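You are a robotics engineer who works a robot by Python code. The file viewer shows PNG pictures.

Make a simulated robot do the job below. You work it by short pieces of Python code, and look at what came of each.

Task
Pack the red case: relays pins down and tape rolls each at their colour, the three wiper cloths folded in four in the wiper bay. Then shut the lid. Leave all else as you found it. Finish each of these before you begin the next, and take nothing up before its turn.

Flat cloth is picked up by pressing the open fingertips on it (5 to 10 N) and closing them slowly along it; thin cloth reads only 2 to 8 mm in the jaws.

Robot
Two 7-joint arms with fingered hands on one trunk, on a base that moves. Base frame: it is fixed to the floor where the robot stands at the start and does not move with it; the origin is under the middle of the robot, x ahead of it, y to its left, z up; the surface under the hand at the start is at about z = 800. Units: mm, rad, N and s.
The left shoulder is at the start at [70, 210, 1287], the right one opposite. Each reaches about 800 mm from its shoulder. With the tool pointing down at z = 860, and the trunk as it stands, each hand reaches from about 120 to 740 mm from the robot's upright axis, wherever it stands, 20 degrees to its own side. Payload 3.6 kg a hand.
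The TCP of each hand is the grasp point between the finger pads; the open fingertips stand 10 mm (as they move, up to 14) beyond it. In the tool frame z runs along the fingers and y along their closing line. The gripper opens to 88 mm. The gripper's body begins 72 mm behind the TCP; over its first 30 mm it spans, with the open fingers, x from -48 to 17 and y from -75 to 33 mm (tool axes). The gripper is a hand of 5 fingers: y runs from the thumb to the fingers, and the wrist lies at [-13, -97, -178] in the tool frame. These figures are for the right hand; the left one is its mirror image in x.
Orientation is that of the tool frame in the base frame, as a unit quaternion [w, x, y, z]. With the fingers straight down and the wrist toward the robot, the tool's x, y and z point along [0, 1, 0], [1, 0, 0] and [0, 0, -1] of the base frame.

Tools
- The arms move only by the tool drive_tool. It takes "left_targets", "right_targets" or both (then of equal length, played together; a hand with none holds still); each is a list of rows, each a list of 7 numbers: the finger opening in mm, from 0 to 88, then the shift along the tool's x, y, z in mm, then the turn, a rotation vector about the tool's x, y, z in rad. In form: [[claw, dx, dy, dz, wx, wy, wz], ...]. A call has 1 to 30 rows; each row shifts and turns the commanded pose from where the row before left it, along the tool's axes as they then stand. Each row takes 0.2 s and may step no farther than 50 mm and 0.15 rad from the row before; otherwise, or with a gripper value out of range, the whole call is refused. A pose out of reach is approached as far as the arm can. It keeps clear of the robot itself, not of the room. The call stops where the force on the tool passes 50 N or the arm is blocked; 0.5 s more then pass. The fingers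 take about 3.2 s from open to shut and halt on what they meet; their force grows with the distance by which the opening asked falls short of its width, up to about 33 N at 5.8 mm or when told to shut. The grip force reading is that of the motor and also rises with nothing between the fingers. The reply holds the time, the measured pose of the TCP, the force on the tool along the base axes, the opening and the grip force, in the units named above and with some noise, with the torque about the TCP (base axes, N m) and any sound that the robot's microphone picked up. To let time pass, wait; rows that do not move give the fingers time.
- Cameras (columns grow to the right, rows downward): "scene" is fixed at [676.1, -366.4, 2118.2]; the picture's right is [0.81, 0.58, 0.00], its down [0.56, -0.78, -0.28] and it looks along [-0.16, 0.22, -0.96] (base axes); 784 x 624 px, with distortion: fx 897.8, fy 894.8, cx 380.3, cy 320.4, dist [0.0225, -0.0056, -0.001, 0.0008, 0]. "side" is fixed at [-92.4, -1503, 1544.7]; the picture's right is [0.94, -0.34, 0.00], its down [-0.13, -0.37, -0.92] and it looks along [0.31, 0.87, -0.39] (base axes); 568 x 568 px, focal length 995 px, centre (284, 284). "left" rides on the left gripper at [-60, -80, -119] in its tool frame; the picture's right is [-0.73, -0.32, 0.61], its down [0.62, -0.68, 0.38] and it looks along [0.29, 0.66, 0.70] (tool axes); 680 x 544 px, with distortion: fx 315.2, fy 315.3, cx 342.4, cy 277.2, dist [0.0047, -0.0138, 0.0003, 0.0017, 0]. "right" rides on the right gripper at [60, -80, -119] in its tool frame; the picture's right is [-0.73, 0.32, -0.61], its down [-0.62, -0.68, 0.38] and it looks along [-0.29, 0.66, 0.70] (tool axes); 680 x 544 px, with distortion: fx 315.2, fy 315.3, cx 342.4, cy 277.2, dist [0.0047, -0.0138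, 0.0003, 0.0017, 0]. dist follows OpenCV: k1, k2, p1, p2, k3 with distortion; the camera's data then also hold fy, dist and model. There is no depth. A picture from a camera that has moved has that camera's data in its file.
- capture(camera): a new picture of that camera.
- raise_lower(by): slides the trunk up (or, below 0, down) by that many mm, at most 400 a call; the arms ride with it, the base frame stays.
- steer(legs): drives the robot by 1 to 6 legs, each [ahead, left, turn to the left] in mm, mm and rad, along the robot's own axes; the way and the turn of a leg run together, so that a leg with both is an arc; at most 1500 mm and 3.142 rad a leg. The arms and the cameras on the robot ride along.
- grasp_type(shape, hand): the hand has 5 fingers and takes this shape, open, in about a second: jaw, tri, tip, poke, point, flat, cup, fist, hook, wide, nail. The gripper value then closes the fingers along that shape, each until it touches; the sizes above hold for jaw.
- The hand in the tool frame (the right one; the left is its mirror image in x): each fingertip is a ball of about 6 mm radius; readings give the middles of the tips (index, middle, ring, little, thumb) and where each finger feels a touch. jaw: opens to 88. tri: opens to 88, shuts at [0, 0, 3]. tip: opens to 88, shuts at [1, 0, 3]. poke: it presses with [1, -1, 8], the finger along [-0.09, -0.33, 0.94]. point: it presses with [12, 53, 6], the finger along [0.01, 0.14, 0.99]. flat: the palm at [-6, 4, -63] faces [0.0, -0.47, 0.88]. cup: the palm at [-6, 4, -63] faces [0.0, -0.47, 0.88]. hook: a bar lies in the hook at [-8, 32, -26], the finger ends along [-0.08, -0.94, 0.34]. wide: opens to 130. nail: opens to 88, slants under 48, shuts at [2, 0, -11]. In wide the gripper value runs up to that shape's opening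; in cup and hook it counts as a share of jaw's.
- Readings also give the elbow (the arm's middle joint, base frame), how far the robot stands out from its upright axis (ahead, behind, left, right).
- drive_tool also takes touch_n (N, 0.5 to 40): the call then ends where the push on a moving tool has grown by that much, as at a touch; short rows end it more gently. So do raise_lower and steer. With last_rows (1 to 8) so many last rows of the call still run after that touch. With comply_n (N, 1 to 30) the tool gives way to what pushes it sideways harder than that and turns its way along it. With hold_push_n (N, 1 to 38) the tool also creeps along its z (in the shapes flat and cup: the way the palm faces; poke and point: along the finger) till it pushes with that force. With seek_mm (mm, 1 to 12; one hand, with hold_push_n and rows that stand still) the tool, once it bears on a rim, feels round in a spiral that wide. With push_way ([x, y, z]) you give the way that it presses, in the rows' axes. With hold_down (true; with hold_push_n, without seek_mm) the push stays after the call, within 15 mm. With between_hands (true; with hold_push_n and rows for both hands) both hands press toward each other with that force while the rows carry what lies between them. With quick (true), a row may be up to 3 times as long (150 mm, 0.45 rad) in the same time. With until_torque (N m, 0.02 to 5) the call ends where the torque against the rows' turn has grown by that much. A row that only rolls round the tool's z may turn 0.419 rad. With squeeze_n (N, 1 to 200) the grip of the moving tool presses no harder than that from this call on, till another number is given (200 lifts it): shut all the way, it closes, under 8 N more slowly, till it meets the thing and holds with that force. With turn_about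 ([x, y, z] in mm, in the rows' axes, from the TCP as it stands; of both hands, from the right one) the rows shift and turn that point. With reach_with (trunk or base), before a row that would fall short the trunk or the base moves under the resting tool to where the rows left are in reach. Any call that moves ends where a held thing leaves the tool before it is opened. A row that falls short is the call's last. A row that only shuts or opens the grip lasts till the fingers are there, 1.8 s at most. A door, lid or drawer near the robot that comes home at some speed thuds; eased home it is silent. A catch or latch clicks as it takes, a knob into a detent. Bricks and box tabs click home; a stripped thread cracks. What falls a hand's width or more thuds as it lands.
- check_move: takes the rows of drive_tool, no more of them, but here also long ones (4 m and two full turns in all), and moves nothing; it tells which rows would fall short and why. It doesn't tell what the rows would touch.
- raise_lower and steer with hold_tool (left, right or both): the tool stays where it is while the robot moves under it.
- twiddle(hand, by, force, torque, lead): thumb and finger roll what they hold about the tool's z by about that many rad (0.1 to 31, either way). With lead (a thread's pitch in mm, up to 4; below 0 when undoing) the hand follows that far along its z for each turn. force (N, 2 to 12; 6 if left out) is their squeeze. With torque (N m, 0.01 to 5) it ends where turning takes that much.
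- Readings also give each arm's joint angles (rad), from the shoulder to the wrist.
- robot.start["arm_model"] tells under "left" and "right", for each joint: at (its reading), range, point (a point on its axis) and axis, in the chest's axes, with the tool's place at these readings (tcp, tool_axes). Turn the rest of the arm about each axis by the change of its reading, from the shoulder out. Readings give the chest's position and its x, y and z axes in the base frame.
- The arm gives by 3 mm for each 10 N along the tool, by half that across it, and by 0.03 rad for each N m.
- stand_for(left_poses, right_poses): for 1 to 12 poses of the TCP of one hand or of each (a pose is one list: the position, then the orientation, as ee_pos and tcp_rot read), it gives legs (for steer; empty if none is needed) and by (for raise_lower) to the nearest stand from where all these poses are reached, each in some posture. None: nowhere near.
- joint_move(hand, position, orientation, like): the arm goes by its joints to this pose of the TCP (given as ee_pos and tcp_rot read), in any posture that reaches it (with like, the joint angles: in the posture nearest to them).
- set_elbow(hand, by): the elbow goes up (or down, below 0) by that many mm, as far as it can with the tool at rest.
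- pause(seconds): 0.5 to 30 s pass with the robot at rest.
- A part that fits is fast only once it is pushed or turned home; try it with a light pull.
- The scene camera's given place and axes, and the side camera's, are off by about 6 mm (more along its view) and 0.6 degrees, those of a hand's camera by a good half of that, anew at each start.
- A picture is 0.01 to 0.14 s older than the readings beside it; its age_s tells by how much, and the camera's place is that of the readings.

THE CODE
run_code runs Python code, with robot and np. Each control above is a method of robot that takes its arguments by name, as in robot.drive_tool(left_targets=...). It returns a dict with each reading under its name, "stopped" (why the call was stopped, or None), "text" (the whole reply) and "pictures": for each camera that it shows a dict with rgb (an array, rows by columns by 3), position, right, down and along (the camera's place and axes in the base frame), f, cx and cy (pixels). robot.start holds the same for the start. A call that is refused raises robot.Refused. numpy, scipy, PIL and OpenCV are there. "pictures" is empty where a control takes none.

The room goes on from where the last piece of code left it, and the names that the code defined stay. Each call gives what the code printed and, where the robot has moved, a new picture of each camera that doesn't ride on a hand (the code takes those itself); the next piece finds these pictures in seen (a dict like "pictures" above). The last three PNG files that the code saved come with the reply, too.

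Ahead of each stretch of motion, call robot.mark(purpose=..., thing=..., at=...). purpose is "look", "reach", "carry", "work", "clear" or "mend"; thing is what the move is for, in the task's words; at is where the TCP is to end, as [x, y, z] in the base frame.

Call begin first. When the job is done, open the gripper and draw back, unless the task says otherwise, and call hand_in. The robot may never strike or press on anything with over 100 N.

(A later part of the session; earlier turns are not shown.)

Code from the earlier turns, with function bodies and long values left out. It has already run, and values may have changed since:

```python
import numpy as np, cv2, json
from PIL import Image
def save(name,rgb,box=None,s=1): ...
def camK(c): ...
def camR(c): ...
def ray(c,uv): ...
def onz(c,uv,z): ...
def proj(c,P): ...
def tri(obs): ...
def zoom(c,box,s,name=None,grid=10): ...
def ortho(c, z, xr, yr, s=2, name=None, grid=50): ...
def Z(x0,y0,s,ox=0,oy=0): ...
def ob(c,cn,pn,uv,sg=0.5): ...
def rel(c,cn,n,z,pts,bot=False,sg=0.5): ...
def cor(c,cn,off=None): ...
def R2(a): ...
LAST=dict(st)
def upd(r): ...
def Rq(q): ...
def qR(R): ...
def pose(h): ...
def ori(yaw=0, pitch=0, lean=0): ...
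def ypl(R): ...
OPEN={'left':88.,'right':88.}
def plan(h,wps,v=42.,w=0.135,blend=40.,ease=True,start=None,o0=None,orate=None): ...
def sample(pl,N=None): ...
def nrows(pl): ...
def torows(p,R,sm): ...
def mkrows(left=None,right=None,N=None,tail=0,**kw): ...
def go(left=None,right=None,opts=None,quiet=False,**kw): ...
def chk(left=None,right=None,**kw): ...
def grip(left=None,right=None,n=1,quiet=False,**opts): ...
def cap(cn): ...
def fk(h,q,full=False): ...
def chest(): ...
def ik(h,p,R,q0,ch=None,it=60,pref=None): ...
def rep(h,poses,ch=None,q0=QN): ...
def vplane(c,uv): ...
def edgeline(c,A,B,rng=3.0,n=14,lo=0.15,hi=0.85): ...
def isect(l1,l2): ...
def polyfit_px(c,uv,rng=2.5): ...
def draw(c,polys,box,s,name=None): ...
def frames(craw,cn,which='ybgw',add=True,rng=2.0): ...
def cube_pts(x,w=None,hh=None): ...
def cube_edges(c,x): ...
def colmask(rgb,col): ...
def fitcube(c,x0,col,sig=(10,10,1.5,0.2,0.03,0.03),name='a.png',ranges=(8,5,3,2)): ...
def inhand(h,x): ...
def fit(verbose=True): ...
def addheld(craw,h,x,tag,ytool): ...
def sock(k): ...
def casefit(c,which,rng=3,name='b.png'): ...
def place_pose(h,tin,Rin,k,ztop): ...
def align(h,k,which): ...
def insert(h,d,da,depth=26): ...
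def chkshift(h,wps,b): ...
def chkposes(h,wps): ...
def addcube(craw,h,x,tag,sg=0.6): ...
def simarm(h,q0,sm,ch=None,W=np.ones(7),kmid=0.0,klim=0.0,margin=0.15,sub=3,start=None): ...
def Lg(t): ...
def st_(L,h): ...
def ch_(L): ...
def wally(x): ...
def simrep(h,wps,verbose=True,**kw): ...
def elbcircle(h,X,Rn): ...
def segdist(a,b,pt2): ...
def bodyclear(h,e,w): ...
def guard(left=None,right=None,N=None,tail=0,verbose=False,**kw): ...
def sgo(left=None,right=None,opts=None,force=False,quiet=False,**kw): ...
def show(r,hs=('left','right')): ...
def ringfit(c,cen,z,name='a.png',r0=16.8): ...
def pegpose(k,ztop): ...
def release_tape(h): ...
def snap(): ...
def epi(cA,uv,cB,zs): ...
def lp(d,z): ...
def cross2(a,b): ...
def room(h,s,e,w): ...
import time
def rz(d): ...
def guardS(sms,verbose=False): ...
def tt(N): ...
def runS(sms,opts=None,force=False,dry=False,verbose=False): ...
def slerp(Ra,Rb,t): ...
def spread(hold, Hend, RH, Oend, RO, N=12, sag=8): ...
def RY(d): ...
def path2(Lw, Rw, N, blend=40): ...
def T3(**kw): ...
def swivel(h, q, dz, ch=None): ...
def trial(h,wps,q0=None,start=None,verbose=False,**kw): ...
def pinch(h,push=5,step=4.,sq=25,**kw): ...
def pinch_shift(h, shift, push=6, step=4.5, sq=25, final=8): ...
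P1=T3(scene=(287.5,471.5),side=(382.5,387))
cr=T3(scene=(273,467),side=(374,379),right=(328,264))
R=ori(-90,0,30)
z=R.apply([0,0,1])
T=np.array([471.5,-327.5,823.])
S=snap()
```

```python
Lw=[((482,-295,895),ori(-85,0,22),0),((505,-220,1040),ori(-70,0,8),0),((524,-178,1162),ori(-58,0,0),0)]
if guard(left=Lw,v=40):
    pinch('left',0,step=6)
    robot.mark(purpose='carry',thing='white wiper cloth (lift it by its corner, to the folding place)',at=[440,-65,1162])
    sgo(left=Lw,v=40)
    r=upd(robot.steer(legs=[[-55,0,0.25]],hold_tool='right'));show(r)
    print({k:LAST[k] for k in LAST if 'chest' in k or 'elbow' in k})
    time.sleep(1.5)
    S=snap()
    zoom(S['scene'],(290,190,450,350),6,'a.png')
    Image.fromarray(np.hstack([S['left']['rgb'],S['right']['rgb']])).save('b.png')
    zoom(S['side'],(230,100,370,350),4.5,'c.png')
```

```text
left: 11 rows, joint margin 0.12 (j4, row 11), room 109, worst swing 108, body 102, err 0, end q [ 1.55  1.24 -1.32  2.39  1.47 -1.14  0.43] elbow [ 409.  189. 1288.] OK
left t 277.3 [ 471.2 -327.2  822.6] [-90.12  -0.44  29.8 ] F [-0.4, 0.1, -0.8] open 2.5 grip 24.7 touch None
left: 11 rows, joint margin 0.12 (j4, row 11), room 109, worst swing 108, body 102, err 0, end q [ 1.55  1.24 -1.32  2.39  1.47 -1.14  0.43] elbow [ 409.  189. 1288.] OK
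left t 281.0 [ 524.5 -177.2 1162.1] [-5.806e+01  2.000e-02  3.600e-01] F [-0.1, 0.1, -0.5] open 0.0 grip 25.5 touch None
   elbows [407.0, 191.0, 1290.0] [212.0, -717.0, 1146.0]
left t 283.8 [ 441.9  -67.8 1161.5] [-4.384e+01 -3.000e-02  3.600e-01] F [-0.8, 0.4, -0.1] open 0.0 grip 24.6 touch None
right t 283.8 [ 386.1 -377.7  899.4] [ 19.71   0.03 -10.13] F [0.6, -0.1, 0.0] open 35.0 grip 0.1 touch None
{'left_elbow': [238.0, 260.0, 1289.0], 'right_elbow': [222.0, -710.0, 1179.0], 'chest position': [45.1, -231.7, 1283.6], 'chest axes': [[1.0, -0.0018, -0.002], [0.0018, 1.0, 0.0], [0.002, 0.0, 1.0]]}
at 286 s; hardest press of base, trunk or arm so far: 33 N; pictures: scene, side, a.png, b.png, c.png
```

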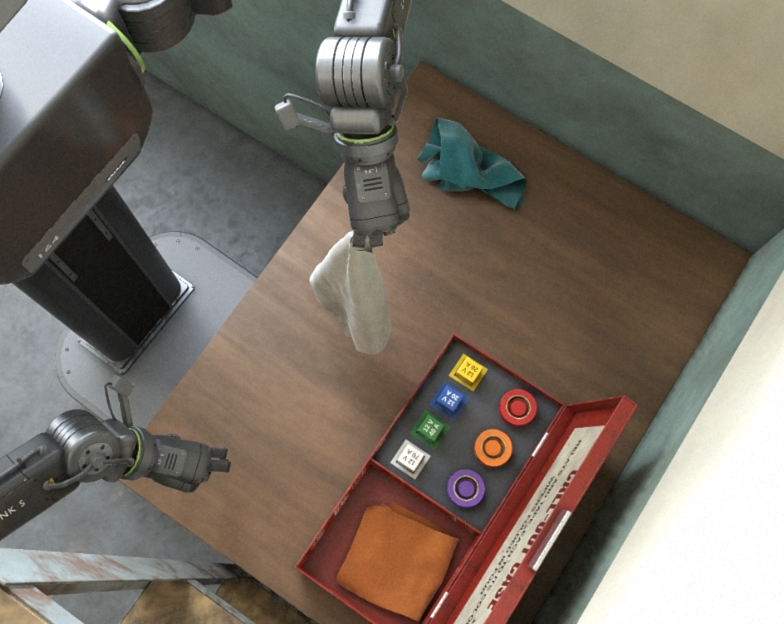

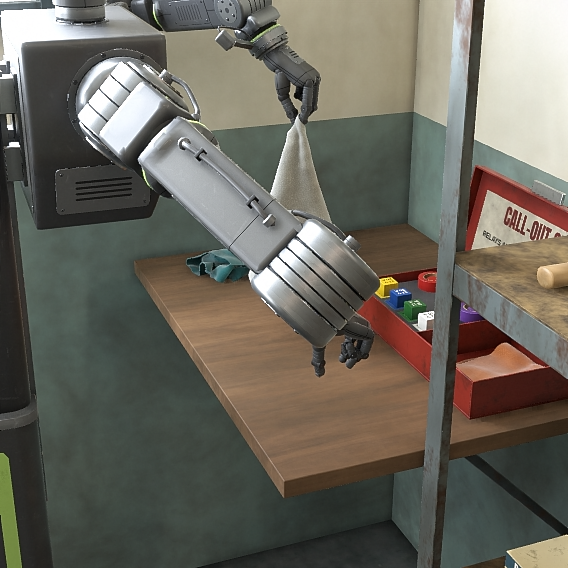

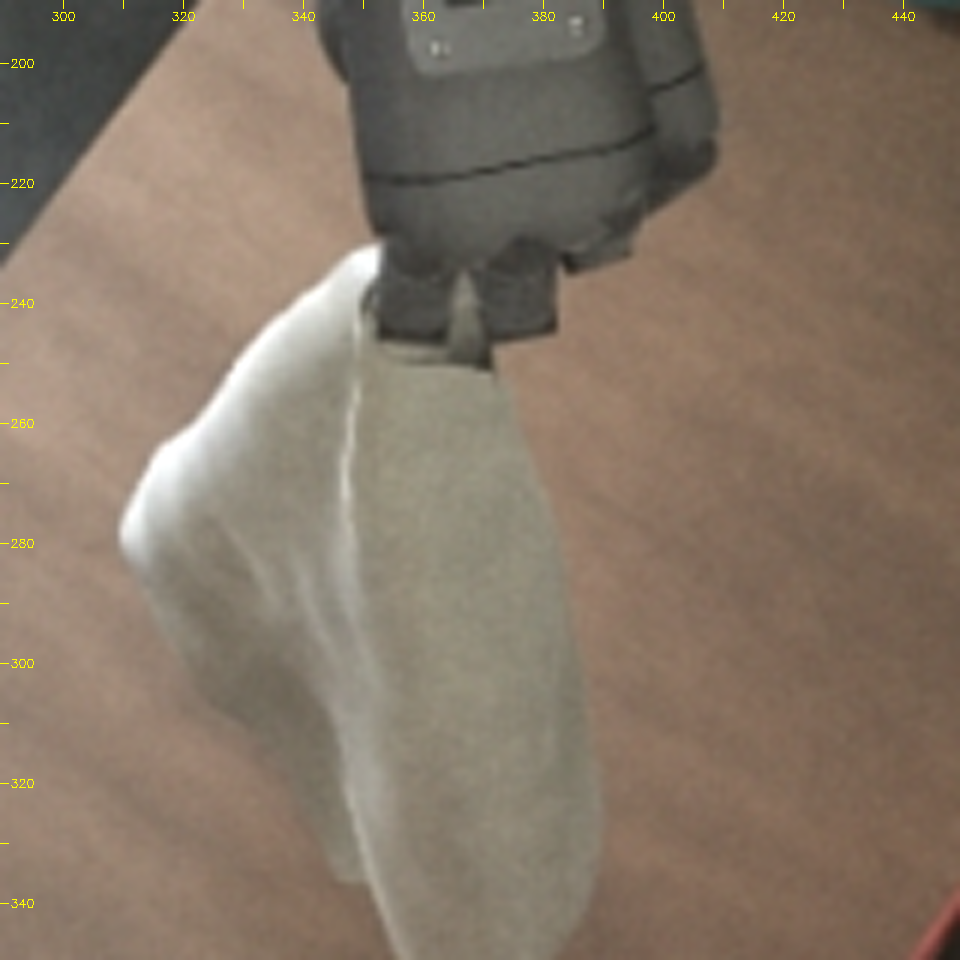

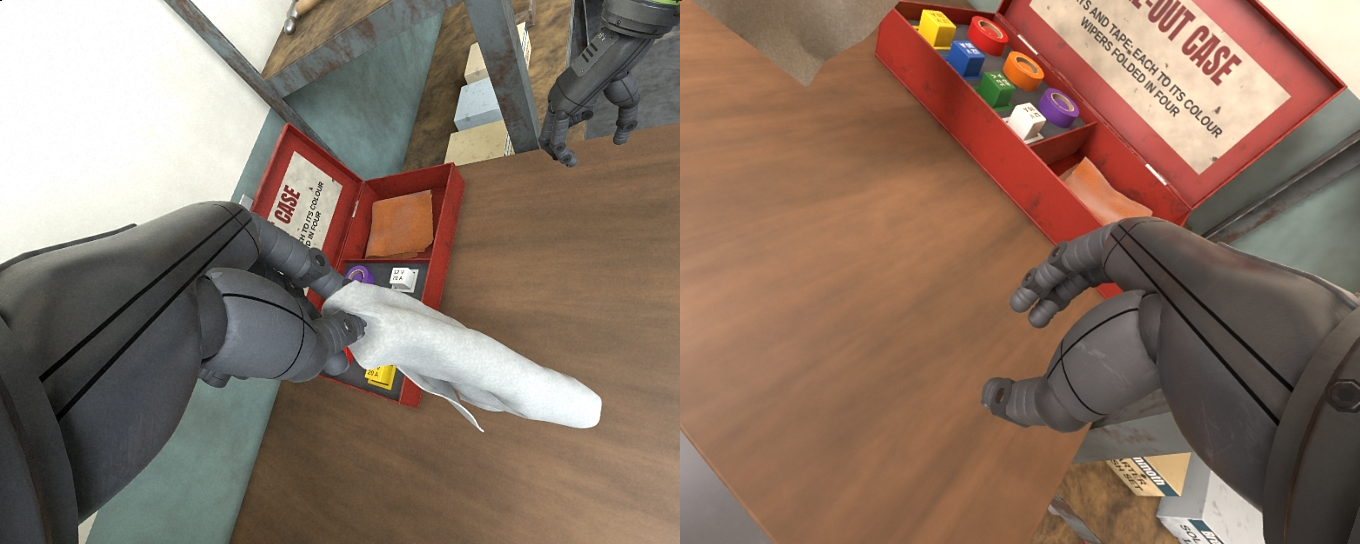

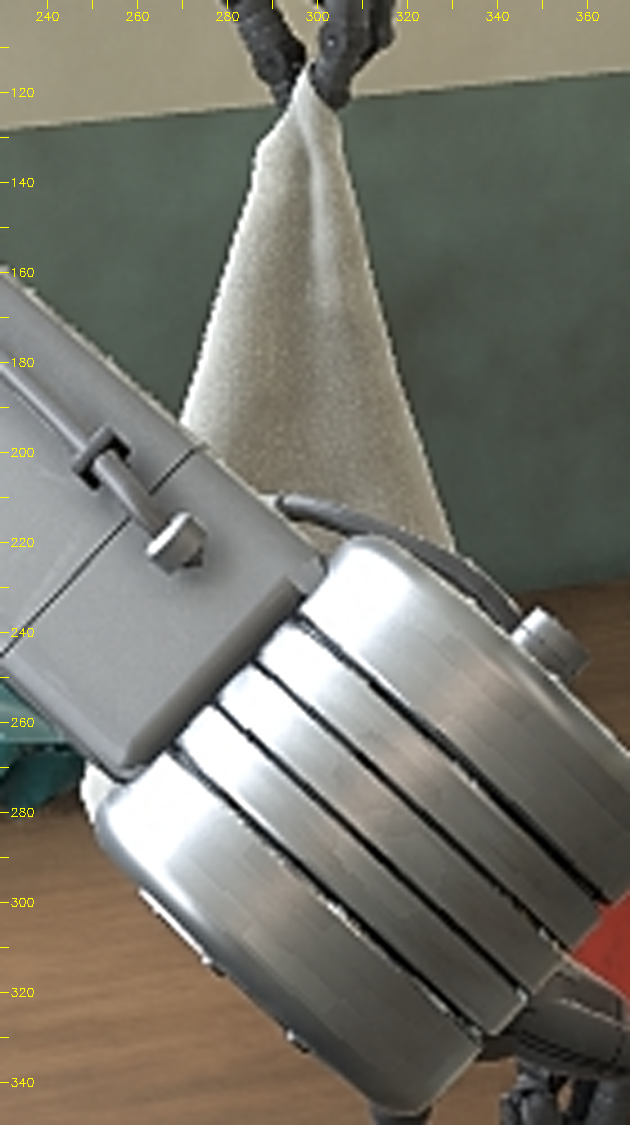

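```python
zoom(S['left'],(310,260,620,460),4,'a.png',grid=20)
zoom(S['right'],(0,0,220,110),5,'b.png',grid=20)
zoom(S['scene'],(295,215,415,365),7,'c.png')
print(S['left']['position'])
print(epi(S['left'],(483,431),S['scene'],[900,920,940,960,980,1000]))
print(epi(S['right'],(128,86),S['scene'],[820,830,840,850]))
print(epi(S['left'],(600,410),S['scene'],[860,880,900,920]))
```

```text
[ 347.82929327  -54.48963811 1274.94373241]
{900: (array([449., -33., 900.]), array([385., 283.])), 920: (array([443., -34., 920.]), array([382., 277.])), 940: (array([438., -35., 940.]), array([378., 271.])), 960: (array([433., -37., 960.]), array([375., 264.])), 980: (array([427., -38., 980.]), array([371., 258.])), 1000: (array([ 422.,  -39., 1000.]), array([367., 251.]))}
{820: (array([450., -98., 820.]), array([361., 333.])), 830: (array([ 443., -111.,  830.]), array([352., 335.])), 840: (array([ 435., -124.,  840.]), array([342., 337.])), 850: (array([ 428., -136.,  850.]), array([333., 339.]))}
{860: (array([359., -87., 860.]), array([315., 286.])), 880: (array([359., -85., 880.]), array([315., 280.])), 900: (array([358., -84., 900.]), array([314., 275.])), 920: (array([358., -82., 920.]), array([313., 269.]))}
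at 286 s; hardest press of base, trunk or arm so far: 33 N; pictures: a.png, b.png, c.png
```

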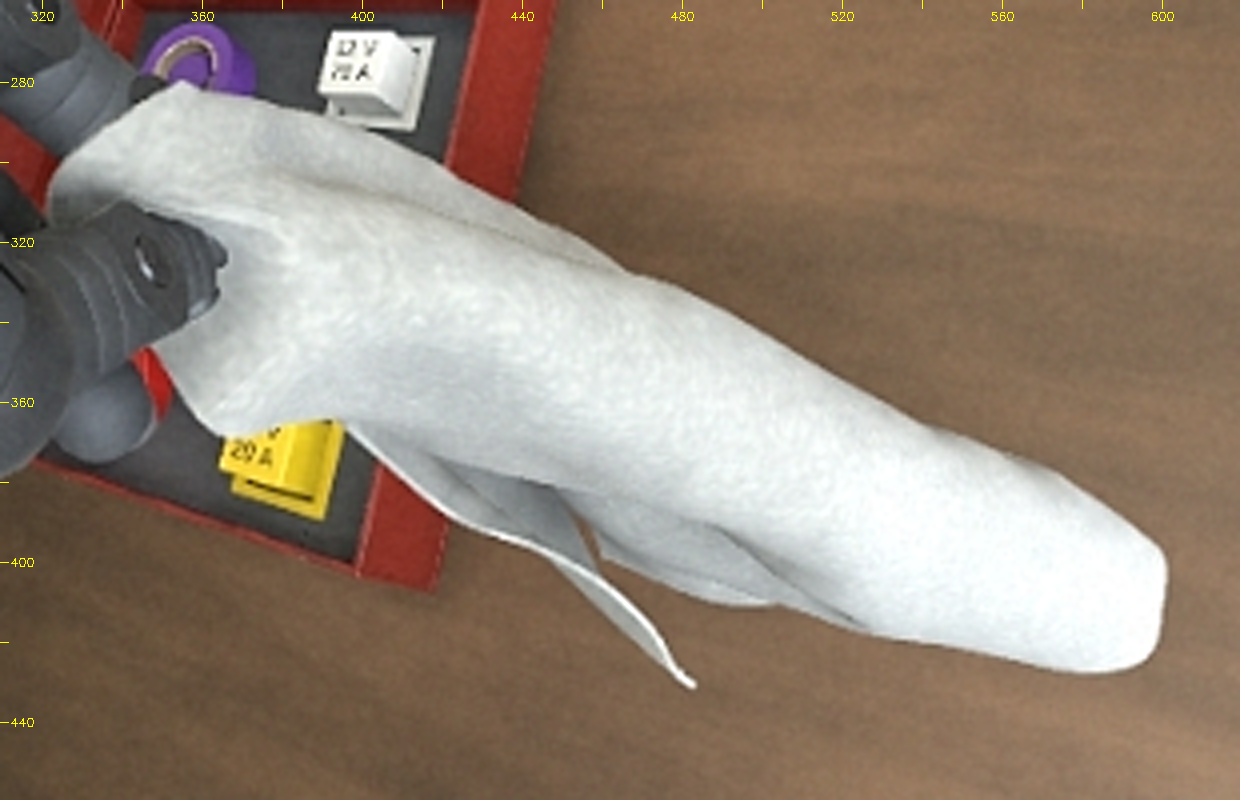

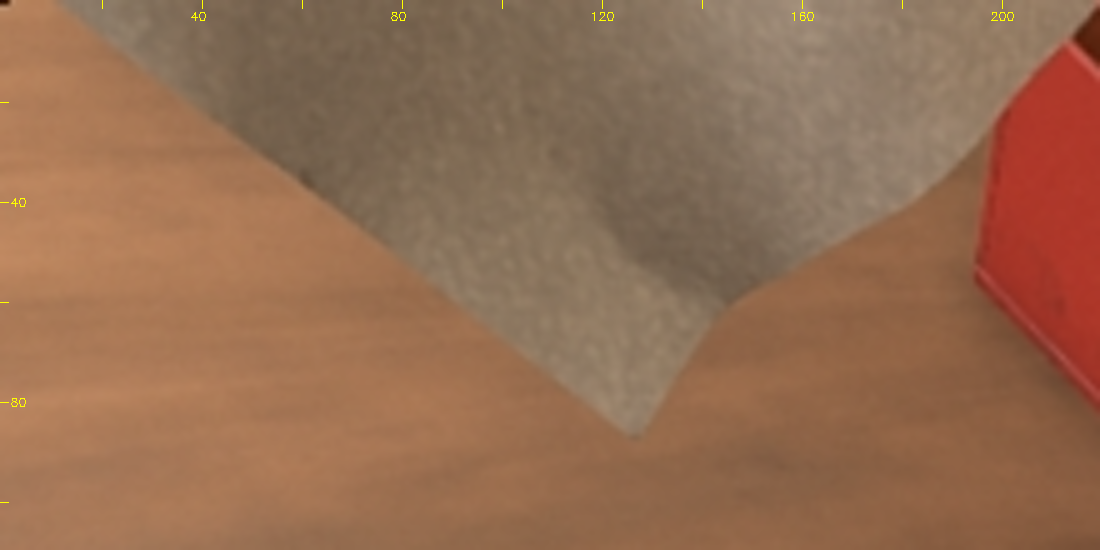

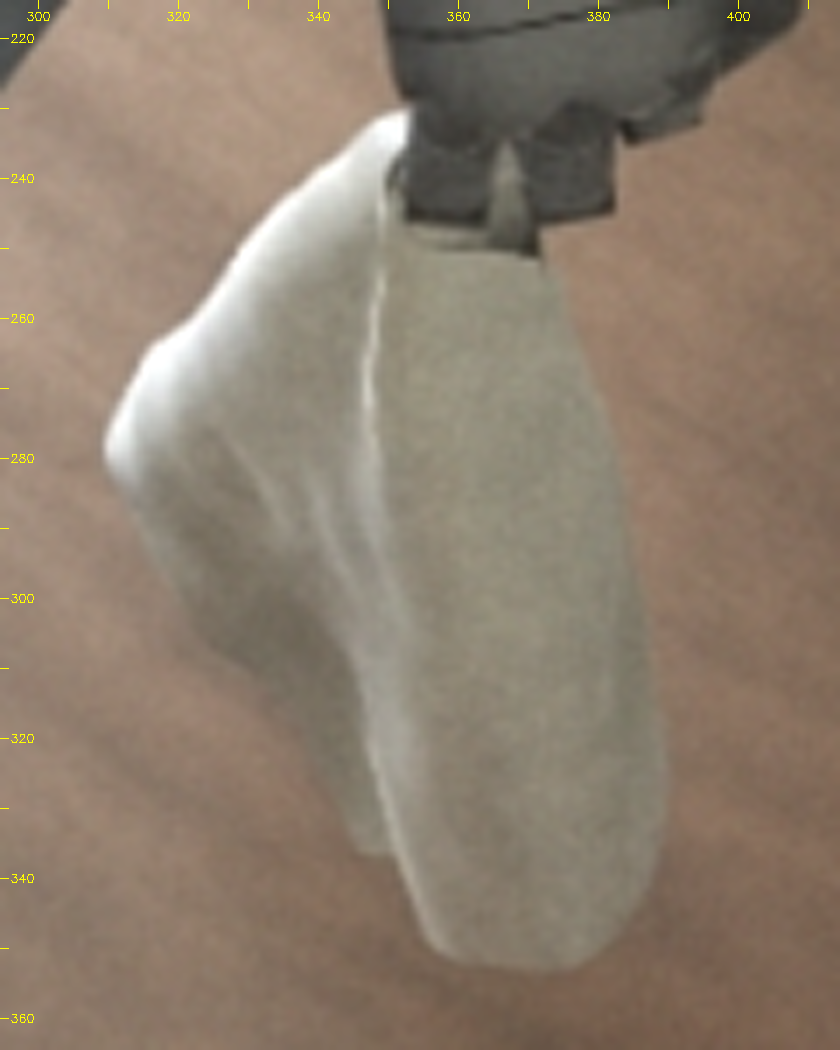

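```python
for yl,ln,P in[(-90,-55,(480,-90,1160)),(-80,-60,(485,-90,1160)),(-70,-60,(490,-100,1160)),(-85,-70,(490,-100,1160))]:
    print(yl,ln);guard(left=[(P,ori(yl,0,ln),0)])
guard(right=[((470,-255,950),ori(15,0,-70),24)])
```

```text
-90 -55
left: 11 rows, joint margin 0.00 (j4, row 6), room 25, worst swing 23, body 161, err 12, end q [ 2.11  1.28 -2.19  2.51  0.68 -0.52 -0.12] elbow [ 216.  266. 1325.] NOT OK
-80 -60
left: 11 rows, joint margin 0.00 (j4, row 5), room 34, worst swing 34, body 148, err 37, end q [ 2.38  1.02 -2.56  2.51  0.13 -0.71  0.57] elbow [ 250.  232. 1392.] NOT OK
-70 -60
left: 10 rows, joint margin 0.00 (j4, row 4), room 35, worst swing 35, body 120, err 39, end q [ 2.39  0.71 -2.55  2.51  0.18 -1.01  0.89] elbow [ 296.  167. 1445.] NOT OK
-85 -70
left: 12 rows, joint margin 0.00 (j4, row 4), room 34, worst swing 32, body 148, err 41, end q [ 2.23  1.05 -2.55  2.51 -0.24 -0.76  0.61] elbow [ 259.  237. 1367.] NOT OK
right: 10 rows, joint margin 0.21 (j4, row 1), room 14, worst swing -11, body 129, err 0, end q [ 0.94  0.87 -1.72  1.79  0.73  0.22  1.58] elbow [ 287. -658. 1150.] NOT OK
at 286 s; hardest press of base, trunk or arm so far: 33 N; pictures: none, as the robot has not moved
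```

```python
for yl,ln,P in[(-90,-55,(505,-140,1160)),(-95,-60,(500,-150,1155)),(-100,-60,(490,-150,1155)),(-105,-55,(485,-130,1155))]:
    print(yl,ln);guard(left=[((P[0]-10,P[1]+10,P[2]),ori((yl-44)/2,0,ln*.35),0),(P,ori(yl,0,ln),0)])
for P,R in[((440,-300,940),ori(10,0,-50)),((430,-310,940),ori(5,5,-60)),((450,-290,940),ori(0,0,-65))]:
    guard(right=[(P,R,24)])
```

```text
-90 -55
left: 11 rows, joint margin 0.05 (j4, row 11), room 39, worst swing 39, body 145, err 0, end q [ 1.43  1.09 -1.47  2.46  0.69 -0.79 -0.2 ] elbow [ 280.  236. 1263.] OK
-95 -60
left: 12 rows, joint margin 0.04 (j4, row 12), room 39, worst swing 39, body 144, err 0, end q [ 1.38  1.1  -1.49  2.48  0.57 -0.69 -0.24] elbow [ 275.  239. 1255.] OK
-100 -60
left: 13 rows, joint margin 0.03 (j4, row 12), room 38, worst swing 38, body 146, err 0, end q [ 1.37  1.15 -1.48  2.48  0.69 -0.59 -0.38] elbow [ 263.  246. 1256.] OK
-105 -55
left: 13 rows, joint margin 0.09 (j4, row 11), room 34, worst swing 34, body 151, err 0, end q [ 1.39  1.23 -1.45  2.42  1.17 -0.52 -0.8 ] elbow [ 240.  258. 1265.] OK
right: 7 rows, joint margin 0.20 (j4, row 1), room 51, worst swing -3, body 128, err 0, end q [ 0.72  1.05 -1.45  2.09  0.35 -0.26  1.7 ] elbow [ 232. -694. 1153.] OK
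right: 9 rows, joint margin 0.20 (j4, row 1), room 72, worst swing -10, body 126, err 0, end q [ 0.27  1.04 -1.06  2.05 -0.09 -0.08  2.01] elbow [ 173. -693. 1116.] OK
right: 9 rows, joint margin 0.20 (j4, row 1), room 67, worst swing -11, body 127, err 0, end q [ 0.29  0.94 -1.05  2.01 -0.04 -0.14  2.08] elbow [ 182. -676. 1096.] OK
at 286 s; hardest press of base, trunk or arm so far: 33 N; pictures: none, as the robot has not moved
```

```python
robot.mark(purpose='reach',thing='second corner of the white wiper cloth (turn the hanging cloth to show it)',at=[470,-200,935])
sgo(left=[((490,-135,1160),ori(-74,0,-20),0),((500,-150,1158),ori(-100,0,-55),0)],right=[((440,-315,940),ori(5,5,-60),24)])
time.sleep(2.0)
S=snap()
zoom(S['scene'],(270,230,470,430),5,'a.png')
Image.fromarray(np.hstack([S['left']['rgb'],S['right']['rgb']])).save('b.png')
zoom(S['side'],(250,100,410,370),4,'c.png')
```

```text
left: 12 rows, joint margin 0.10 (j4, row 12), room 38, worst swing 38, body 146, err 0, end q [ 1.41  1.12 -1.45  2.41  0.92 -0.63 -0.5 ] elbow [ 272.  241. 1261.] OK
right: 12 rows, joint margin 0.19 (j4, row 1), room 61, worst swing -11, body 125, err 0, end q [ 0.31  1.04 -1.08  2.03 -0.01 -0.06  1.96] elbow [ 179. -694. 1119.] OK
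left t 289.5 [ 499.2 -149.2 1158.3] [-99.75   0.11 -54.89] F [-1.0, -0.5, 2.6] open 0.0 grip 25.1 touch None
right t 289.5 [ 439.7 -314.4  940.1] [  5.08   4.99 -59.99] F [2.8, -1.1, 0.6] open 22.4 grip 0.1 touch None
   elbows [270.0, 242.0, 1261.0] [177.0, -694.0, 1118.0]
at 291 s; hardest press of base, trunk or arm so far: 33 N; pictures: scene, side, a.png, b.png, c.png
```

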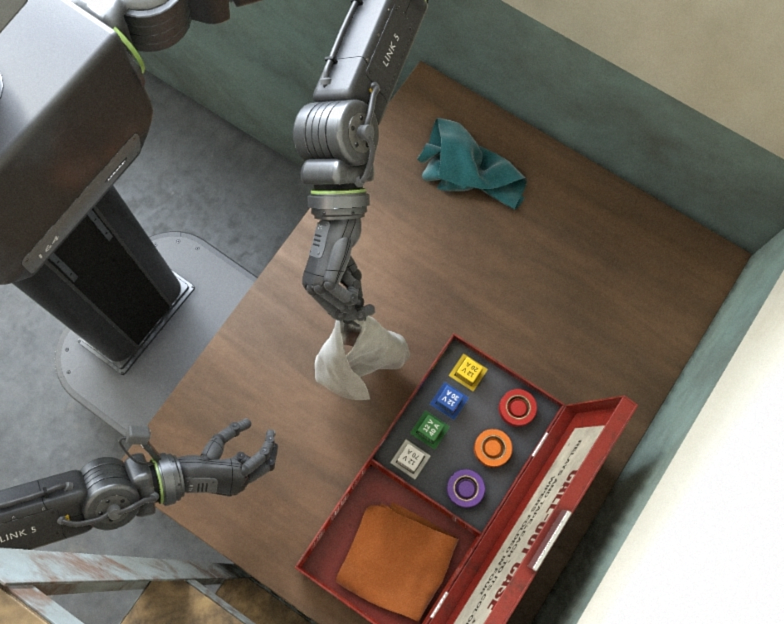

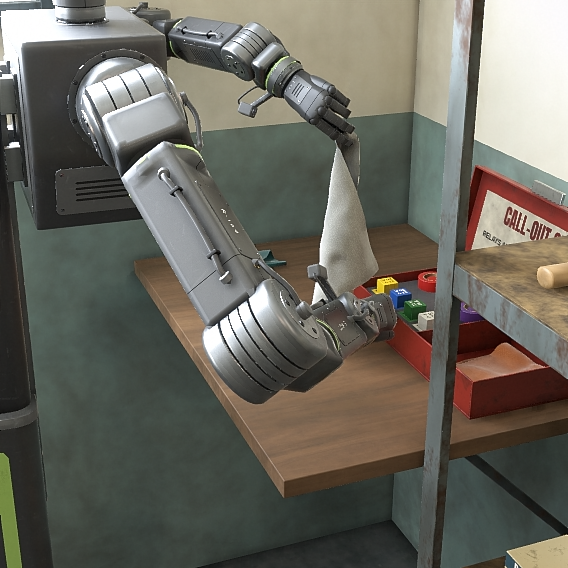

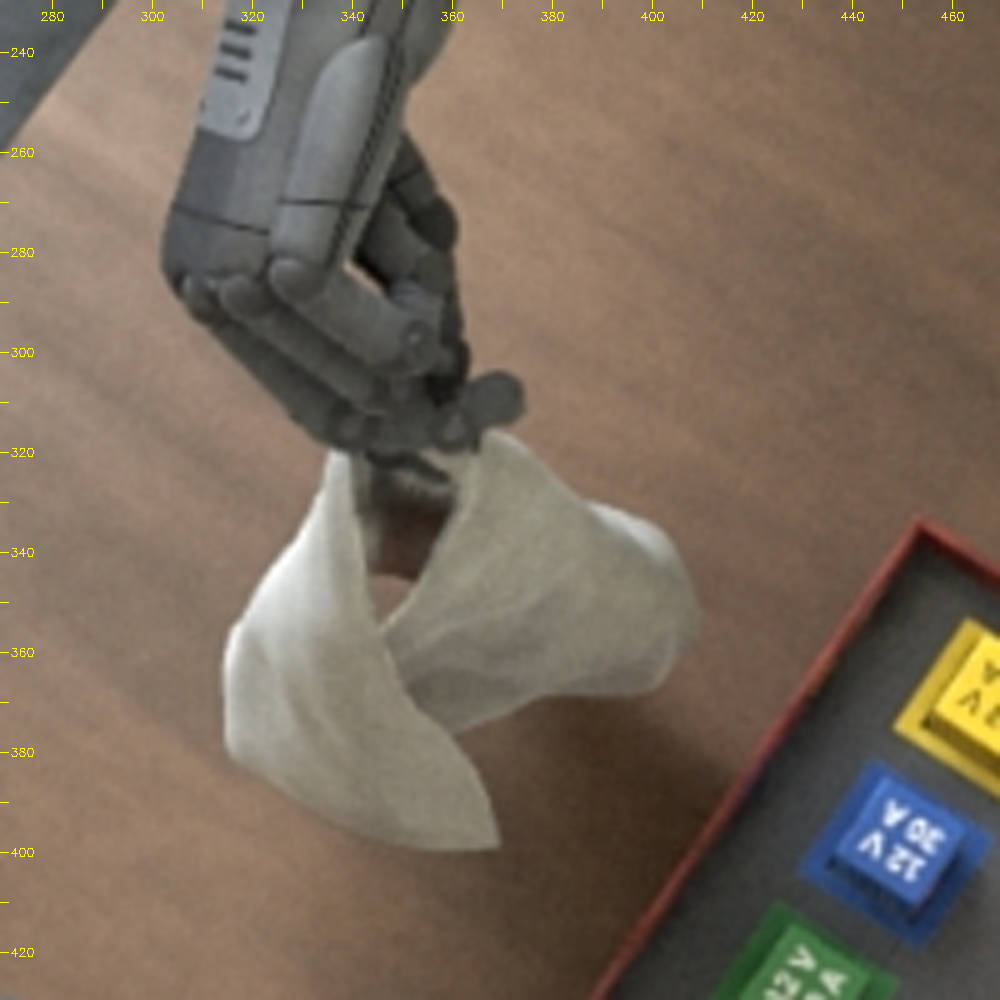

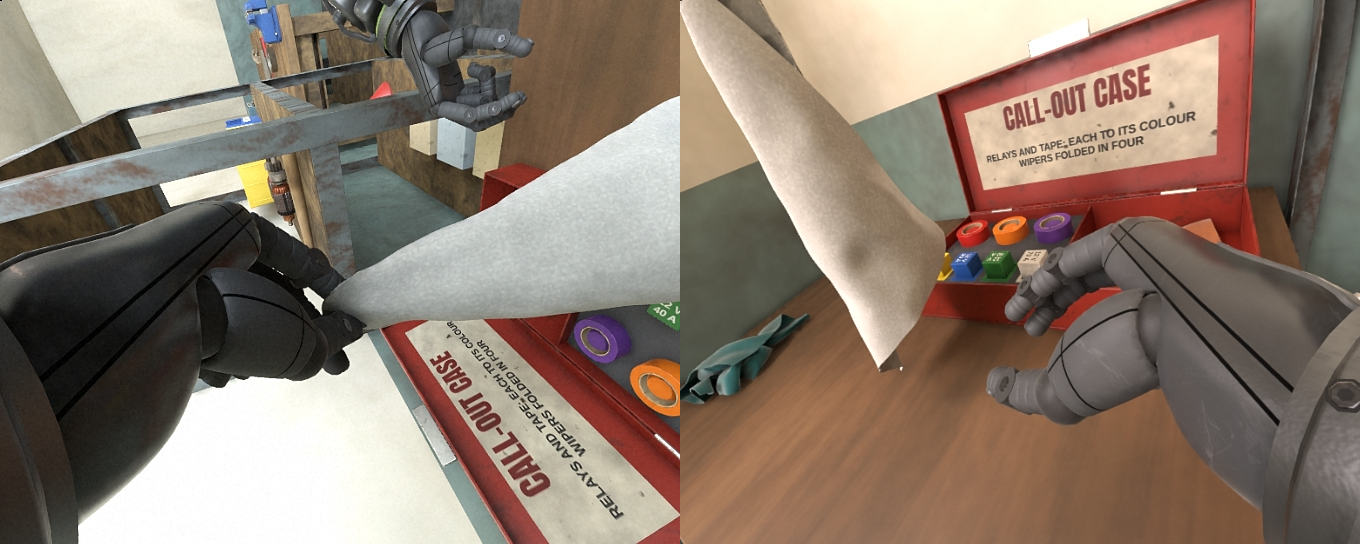

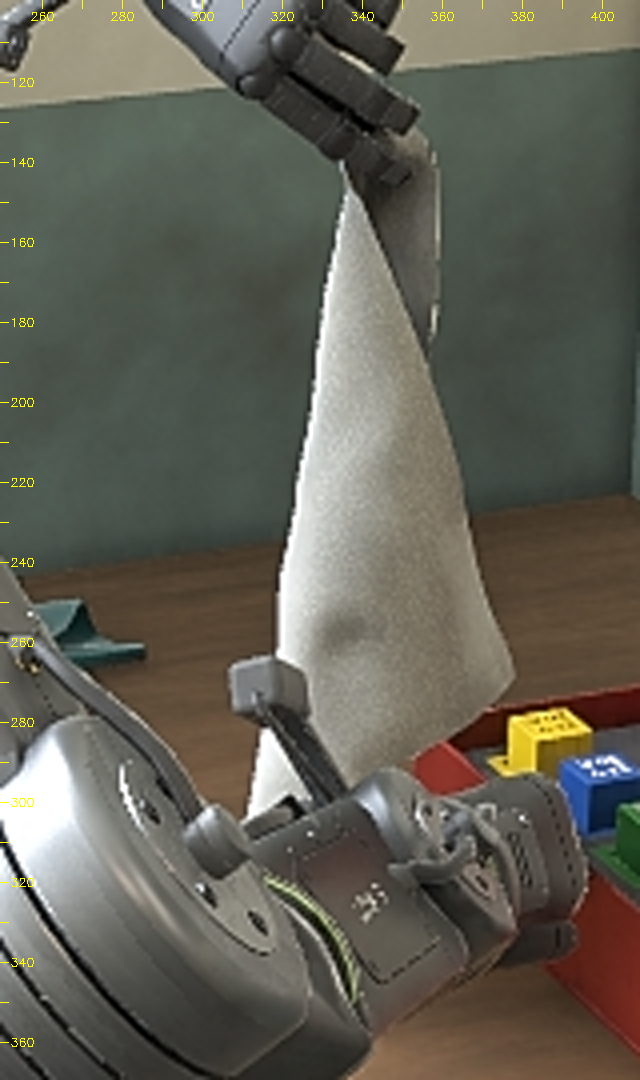

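```python
Bp=T3(scene=(369.5,399.5),side=(378,268),right=(263,237))
zoom(S['right'],(120,140,330,400),4,'b.png',grid=20)
print('lower hem');
for uv in[(355,399),(340,396),(325,389),(315,378)]:
    print(uv,epi(S['scene'],uv,S['right'],[860,880,900,920]))
print('upper hem')
for uv in[(366,387),(358,376),(350,365)]:
    print(uv,epi(S['scene'],uv,S['side'],[940,960,980,1000,1020,1040]))
```

```text
[ 535.2 -191.1  948.7] [[np.float64(-0.1), np.float64(-1.2)], [np.float64(-0.3), np.float64(1.3)], [np.float64(0.8), np.float64(-2.7)]]
lower hem
(355, 399) {860: (array([ 508., -191.,  860.]), array([287., 328.])), 880: (array([ 511., -193.,  880.]), array([282., 312.])), 900: (array([ 514., -196.,  900.]), array([277., 293.])), 920: (array([ 516., -199.,  920.]), array([272., 274.]))}
(340, 396) {860: (array([ 488., -200.,  860.]), array([282., 345.])), 880: (array([ 491., -202.,  880.]), array([277., 328.])), 900: (array([ 494., -205.,  900.]), array([272., 309.])), 920: (array([ 497., -208.,  920.]), array([266., 289.]))}
(325, 389) {860: (array([ 465., -204.,  860.]), array([271., 367.])), 880: (array([ 468., -207.,  880.]), array([265., 349.])), 900: (array([ 471., -209.,  900.]), array([259., 329.])), 920: (array([ 475., -212.,  920.]), array([253., 308.]))}
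(315, 378) {860: (array([ 443., -199.,  860.]), array([251., 387.])), 880: (array([ 447., -202.,  880.]), array([245., 369.])), 900: (array([ 451., -205.,  900.]), array([239., 348.])), 920: (array([ 454., -207.,  920.]), array([231., 327.]))}
upper hem
(366, 387) {940: (array([ 521., -180.,  940.]), array([367., 273.])), 960: (array([ 524., -183.,  960.]), array([369., 262.])), 980: (array([ 527., -186.,  980.]), array([372., 250.])), 1000: (array([ 529., -189., 1000.]), array([375., 239.])), 1020: (array([ 532., -193., 1020.]), array([378., 227.])), 1040: (array([ 535., -196., 1040.]), array([381., 215.]))}
(358, 376) {940: (array([ 504., -174.,  940.]), array([355., 273.])), 960: (array([ 507., -177.,  960.]), array([358., 262.])), 980: (array([ 510., -181.,  980.]), array([361., 251.])), 1000: (array([ 513., -184., 1000.]), array([364., 239.])), 1020: (array([ 515., -187., 1020.]), array([367., 227.])), 1040: (array([ 518., -190., 1040.]), array([370., 215.]))}
(350, 365) {940: (array([ 486., -168.,  940.]), array([343., 273.])), 960: (array([ 489., -171.,  960.]), array([346., 262.])), 980: (array([ 492., -175.,  980.]), array([349., 251.])), 1000: (array([ 496., -178., 1000.]), array([352., 239.])), 1020: (array([ 499., -181., 1020.]), array([355., 227.])), 1040: (array([ 502., -185., 1040.]), array([359., 216.]))}
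at 291 s; hardest press of base, trunk or arm so far: 33 N; pictures: b.png
```

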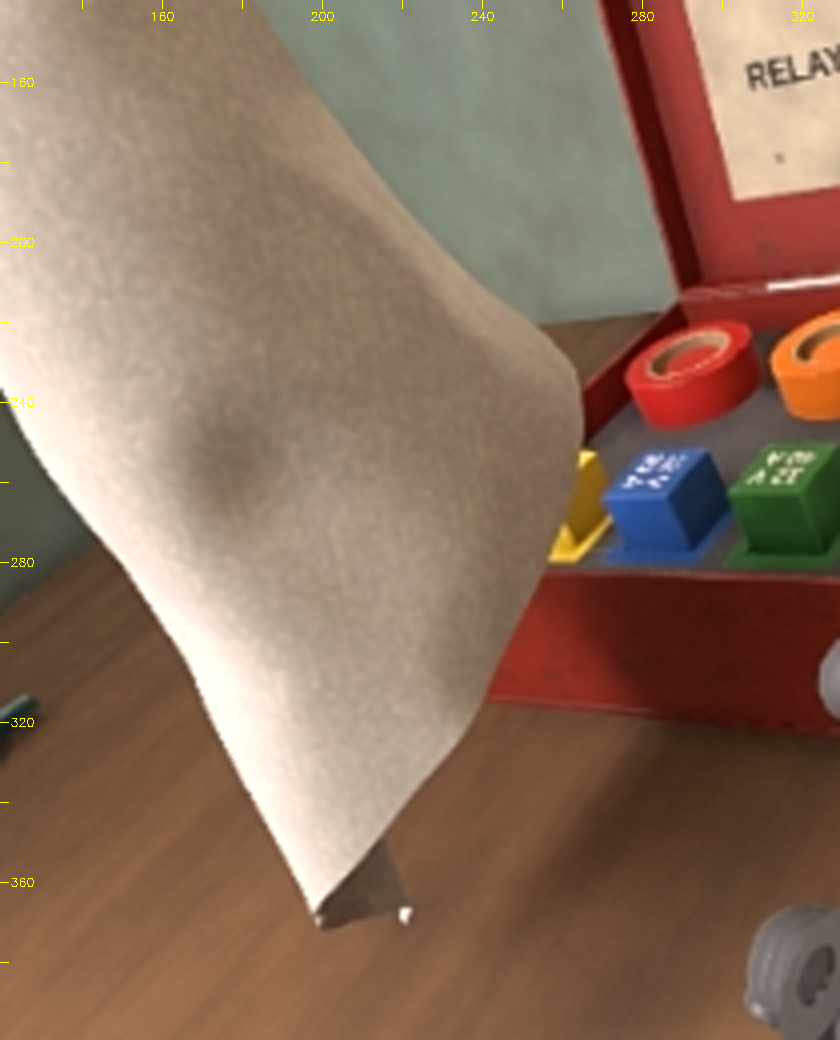

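```python
for yl,ln,P in[(-135,-80,(470,-150,1158)),(-145,-75,(465,-140,1158)),(-130,-88,(475,-150,1158))]:
    print(yl,ln);guard(left=[(P,ori(yl,0,ln),0)])
for yr,ln in[(25,-70),(40,-60)]:
    R=ori(yr,0,ln);z=R.apply([0,0,1]);T=np.array([455,-190,955.])
    guard(right=[(T-60*z,R,22),(T,R,22)])
```

```text
-135 -80
left: 8 rows, joint margin 0.10 (j4, row 1), room 30, worst swing 30, body 156, err 0, end q [ 0.9   1.23 -1.11  2.21  2.61 -0.51 -2.82] elbow [ 221.  259. 1215.] OK
-145 -75
left: 8 rows, joint margin 0.11 (j4, row 1), room 31, worst swing 31, body 157, err 0, end q [ 1.05  1.21 -1.2   2.09  2.64 -0.78 -2.78] elbow [ 236.  255. 1226.] OK
-130 -88
left: 8 rows, joint margin 0.09 (j4, row 1), room 32, worst swing 29, body 156, err 0, end q [ 1.91  1.16 -2.37  2.24  0.78  0.5  -1.03] elbow [ 253.  252. 1311.] OK
right: 6 rows, joint margin 0.53 (j4, row 1), room -1, worst swing -13, body 117, err 0, end q [ 0.96  0.7  -1.7   1.72  0.14  0.2   2.15] elbow [ 318. -618. 1135.] NOT OK
right: 8 rows, joint margin 0.50 (j3, row 6), room -34, worst swing -34, body 114, err 0, end q [ 1.3   0.57 -2.03  1.63  0.09  0.36  2.24] elbow [ 371. -587. 1199.] NOT OK
at 291 s; hardest press of base, trunk or arm so far: 33 N; pictures: none, as the robot has not moved
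```

```python
for yl,ln,P in[(-135,-75,(445,-110,1158)),(-140,-72,(440,-115,1158))]:
    print(yl,ln);guard(left=[((P[0]+20,P[1]-15,P[2]),ori(yl+10,0,-60),0),(P,ori(yl,0,ln),0)],verbose=(yl==-140))
for T in[(435,-160,955),(440,-170,955)]:
  for yr,pt,ln in[(20,0,-70),(30,0,-70),(25,10,-70)]:
    R=ori(yr,pt,ln);z=R.apply([0,0,1]);T=np.array(T,float)
    print(T,yr,pt,ln,end=' ');guard(right=[(T-60*z,R,22),(T,R,22)])
```

```text
-135 -75
left: 8 rows, joint margin 0.10 (j4, row 1), room 14, worst swing 14, body 157, err 0, end q [ 1.08  1.41 -1.3   2.27  2.74 -0.59 -2.88] elbow [ 184.  277. 1255.] NOT OK
-140 -72
left: 8 rows, joint margin 0.10 (j4, row 1), room 18, worst swing 18, body 157, err 0, end q [ 1.13  1.37 -1.3   2.23  2.68 -0.7  -2.77] elbow [ 196.  274. 1253.] OK
    [ 494. -147. 1158.] [-104.    0.  -56.] [ 1.43  1.16 -1.48  2.41  1.03 -0.55 -0.64] [ 262.  248. 1266.]
    [ 485. -142. 1158.] [-111.    0.  -57.] [ 1.49  1.22 -1.55  2.39  1.34 -0.44 -1.01] [ 247.  256. 1273.]
    [ 476. -138. 1158.] [-118.    0.  -58.] [ 1.49  1.26 -1.56  2.35  1.75 -0.42 -1.48] [ 235.  261. 1274.]
    [ 467. -133. 1158.] [-124.    0.  -59.] [ 1.41  1.28 -1.48  2.31  2.08 -0.49 -1.88] [ 227.  264. 1268.]
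    [ 458. -128. 1158.] [-131.    0.  -61.] [ 1.33  1.3  -1.41  2.27  2.31 -0.58 -2.18] [ 220.  267. 1262.]
    [ 449. -122. 1158.] [-135.    0.  -67.] [ 1.22  1.34 -1.35  2.26  2.51 -0.63 -2.49] [ 206.  271. 1256.]
    [ 443. -117. 1158.] [-139.    0.  -70.] [ 1.15  1.37 -1.31  2.24  2.63 -0.67 -2.69] [ 199.  273. 1254.]
    [ 440. -115. 1158.] [-140.   -0.  -72.] [ 1.13  1.37 -1.3   2.23  2.68 -0.7  -2.77] [ 196.  274. 1253.]
[ 435. -160.  955.] 20 0 -70 right: 6 rows, joint margin 0.51 (j4, row 1), room 34, worst swing -11, body 110, err 0, end q [ 0.78  0.67 -1.54  1.82  0.16 -0.01  2.03] elbow [ 295. -609. 1100.] OK
[ 435. -160.  955.] 30 0 -70 right: 7 rows, joint margin 0.52 (j4, row 1), room 3, worst swing -11, body 111, err 0, end q [ 1.01  0.62 -1.77  1.71  0.15  0.2   2.15] elbow [ 334. -597. 1136.] NOT OK
[ 435. -160.  955.] 25 10 -70 right: 6 rows, joint margin 0.52 (j4, row 1), room 28, worst swing -11, body 106, err 0, end q [ 0.73  0.64 -1.48  1.74  0.03  0.18  1.98] elbow [ 288. -603. 1089.] OK
[ 440. -170.  955.] 20 0 -70 right: 6 rows, joint margin 0.51 (j4, row 1), room 27, worst swing -11, body 112, err 0, end q [ 0.8   0.69 -1.56  1.82  0.16  0.02  2.05] elbow [ 296. -615. 1106.] OK
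[ 440. -170.  955.] 30 0 -70 right: 7 rows, joint margin 0.52 (j4, row 1), room -3, worst swing -14, body 113, err 0, end q [ 1.02  0.64 -1.77  1.7   0.13  0.23  2.17] elbow [ 333. -602. 1140.] NOT OK
[ 440. -170.  955.] 25 10 -70 right: 6 rows, joint margin 0.52 (j4, row 1), room 21, worst swing -12, body 109, err 0, end q [ 0.74  0.66 -1.49  1.73  0.02  0.2   2.  ] elbow [ 288. -609. 1093.] OK
at 291 s; hardest press of base, trunk or arm so far: 33 N; pictures: none, as the robot has not moved
```

```python
sgo(left=[((462,-136,1158),ori(-130,0,-60),0),((443,-122,1158),ori(-141,0,-72),0)])
time.sleep(2.0)
S=snap()
zoom(S['scene'],(250,200,450,400),5,'a.png')
zoom(S['right'],(0,60,400,460),2.6,'b.png',grid=20)
zoom(S['side'],(230,100,390,370),4,'c.png')
```

```text
left: 8 rows, joint margin 0.11 (j4, row 1), room 21, worst swing 21, body 157, err 0, end q [ 1.12  1.34 -1.28  2.22  2.66 -0.71 -2.75] elbow [ 205.  270. 1248.] OK
left t 293.6 [ 443.7 -122.1 1158.7] [-141.08   -0.29  -72.11] F [-2.1, -0.3, 3.2] open 0.0 grip 24.8 touch None
   elbows [204.0, 271.0, 1248.0] [177.0, -694.0, 1118.0]
at 296 s; hardest press of base, trunk or arm so far: 33 N; pictures: scene, side, a.png, b.png, c.png
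```

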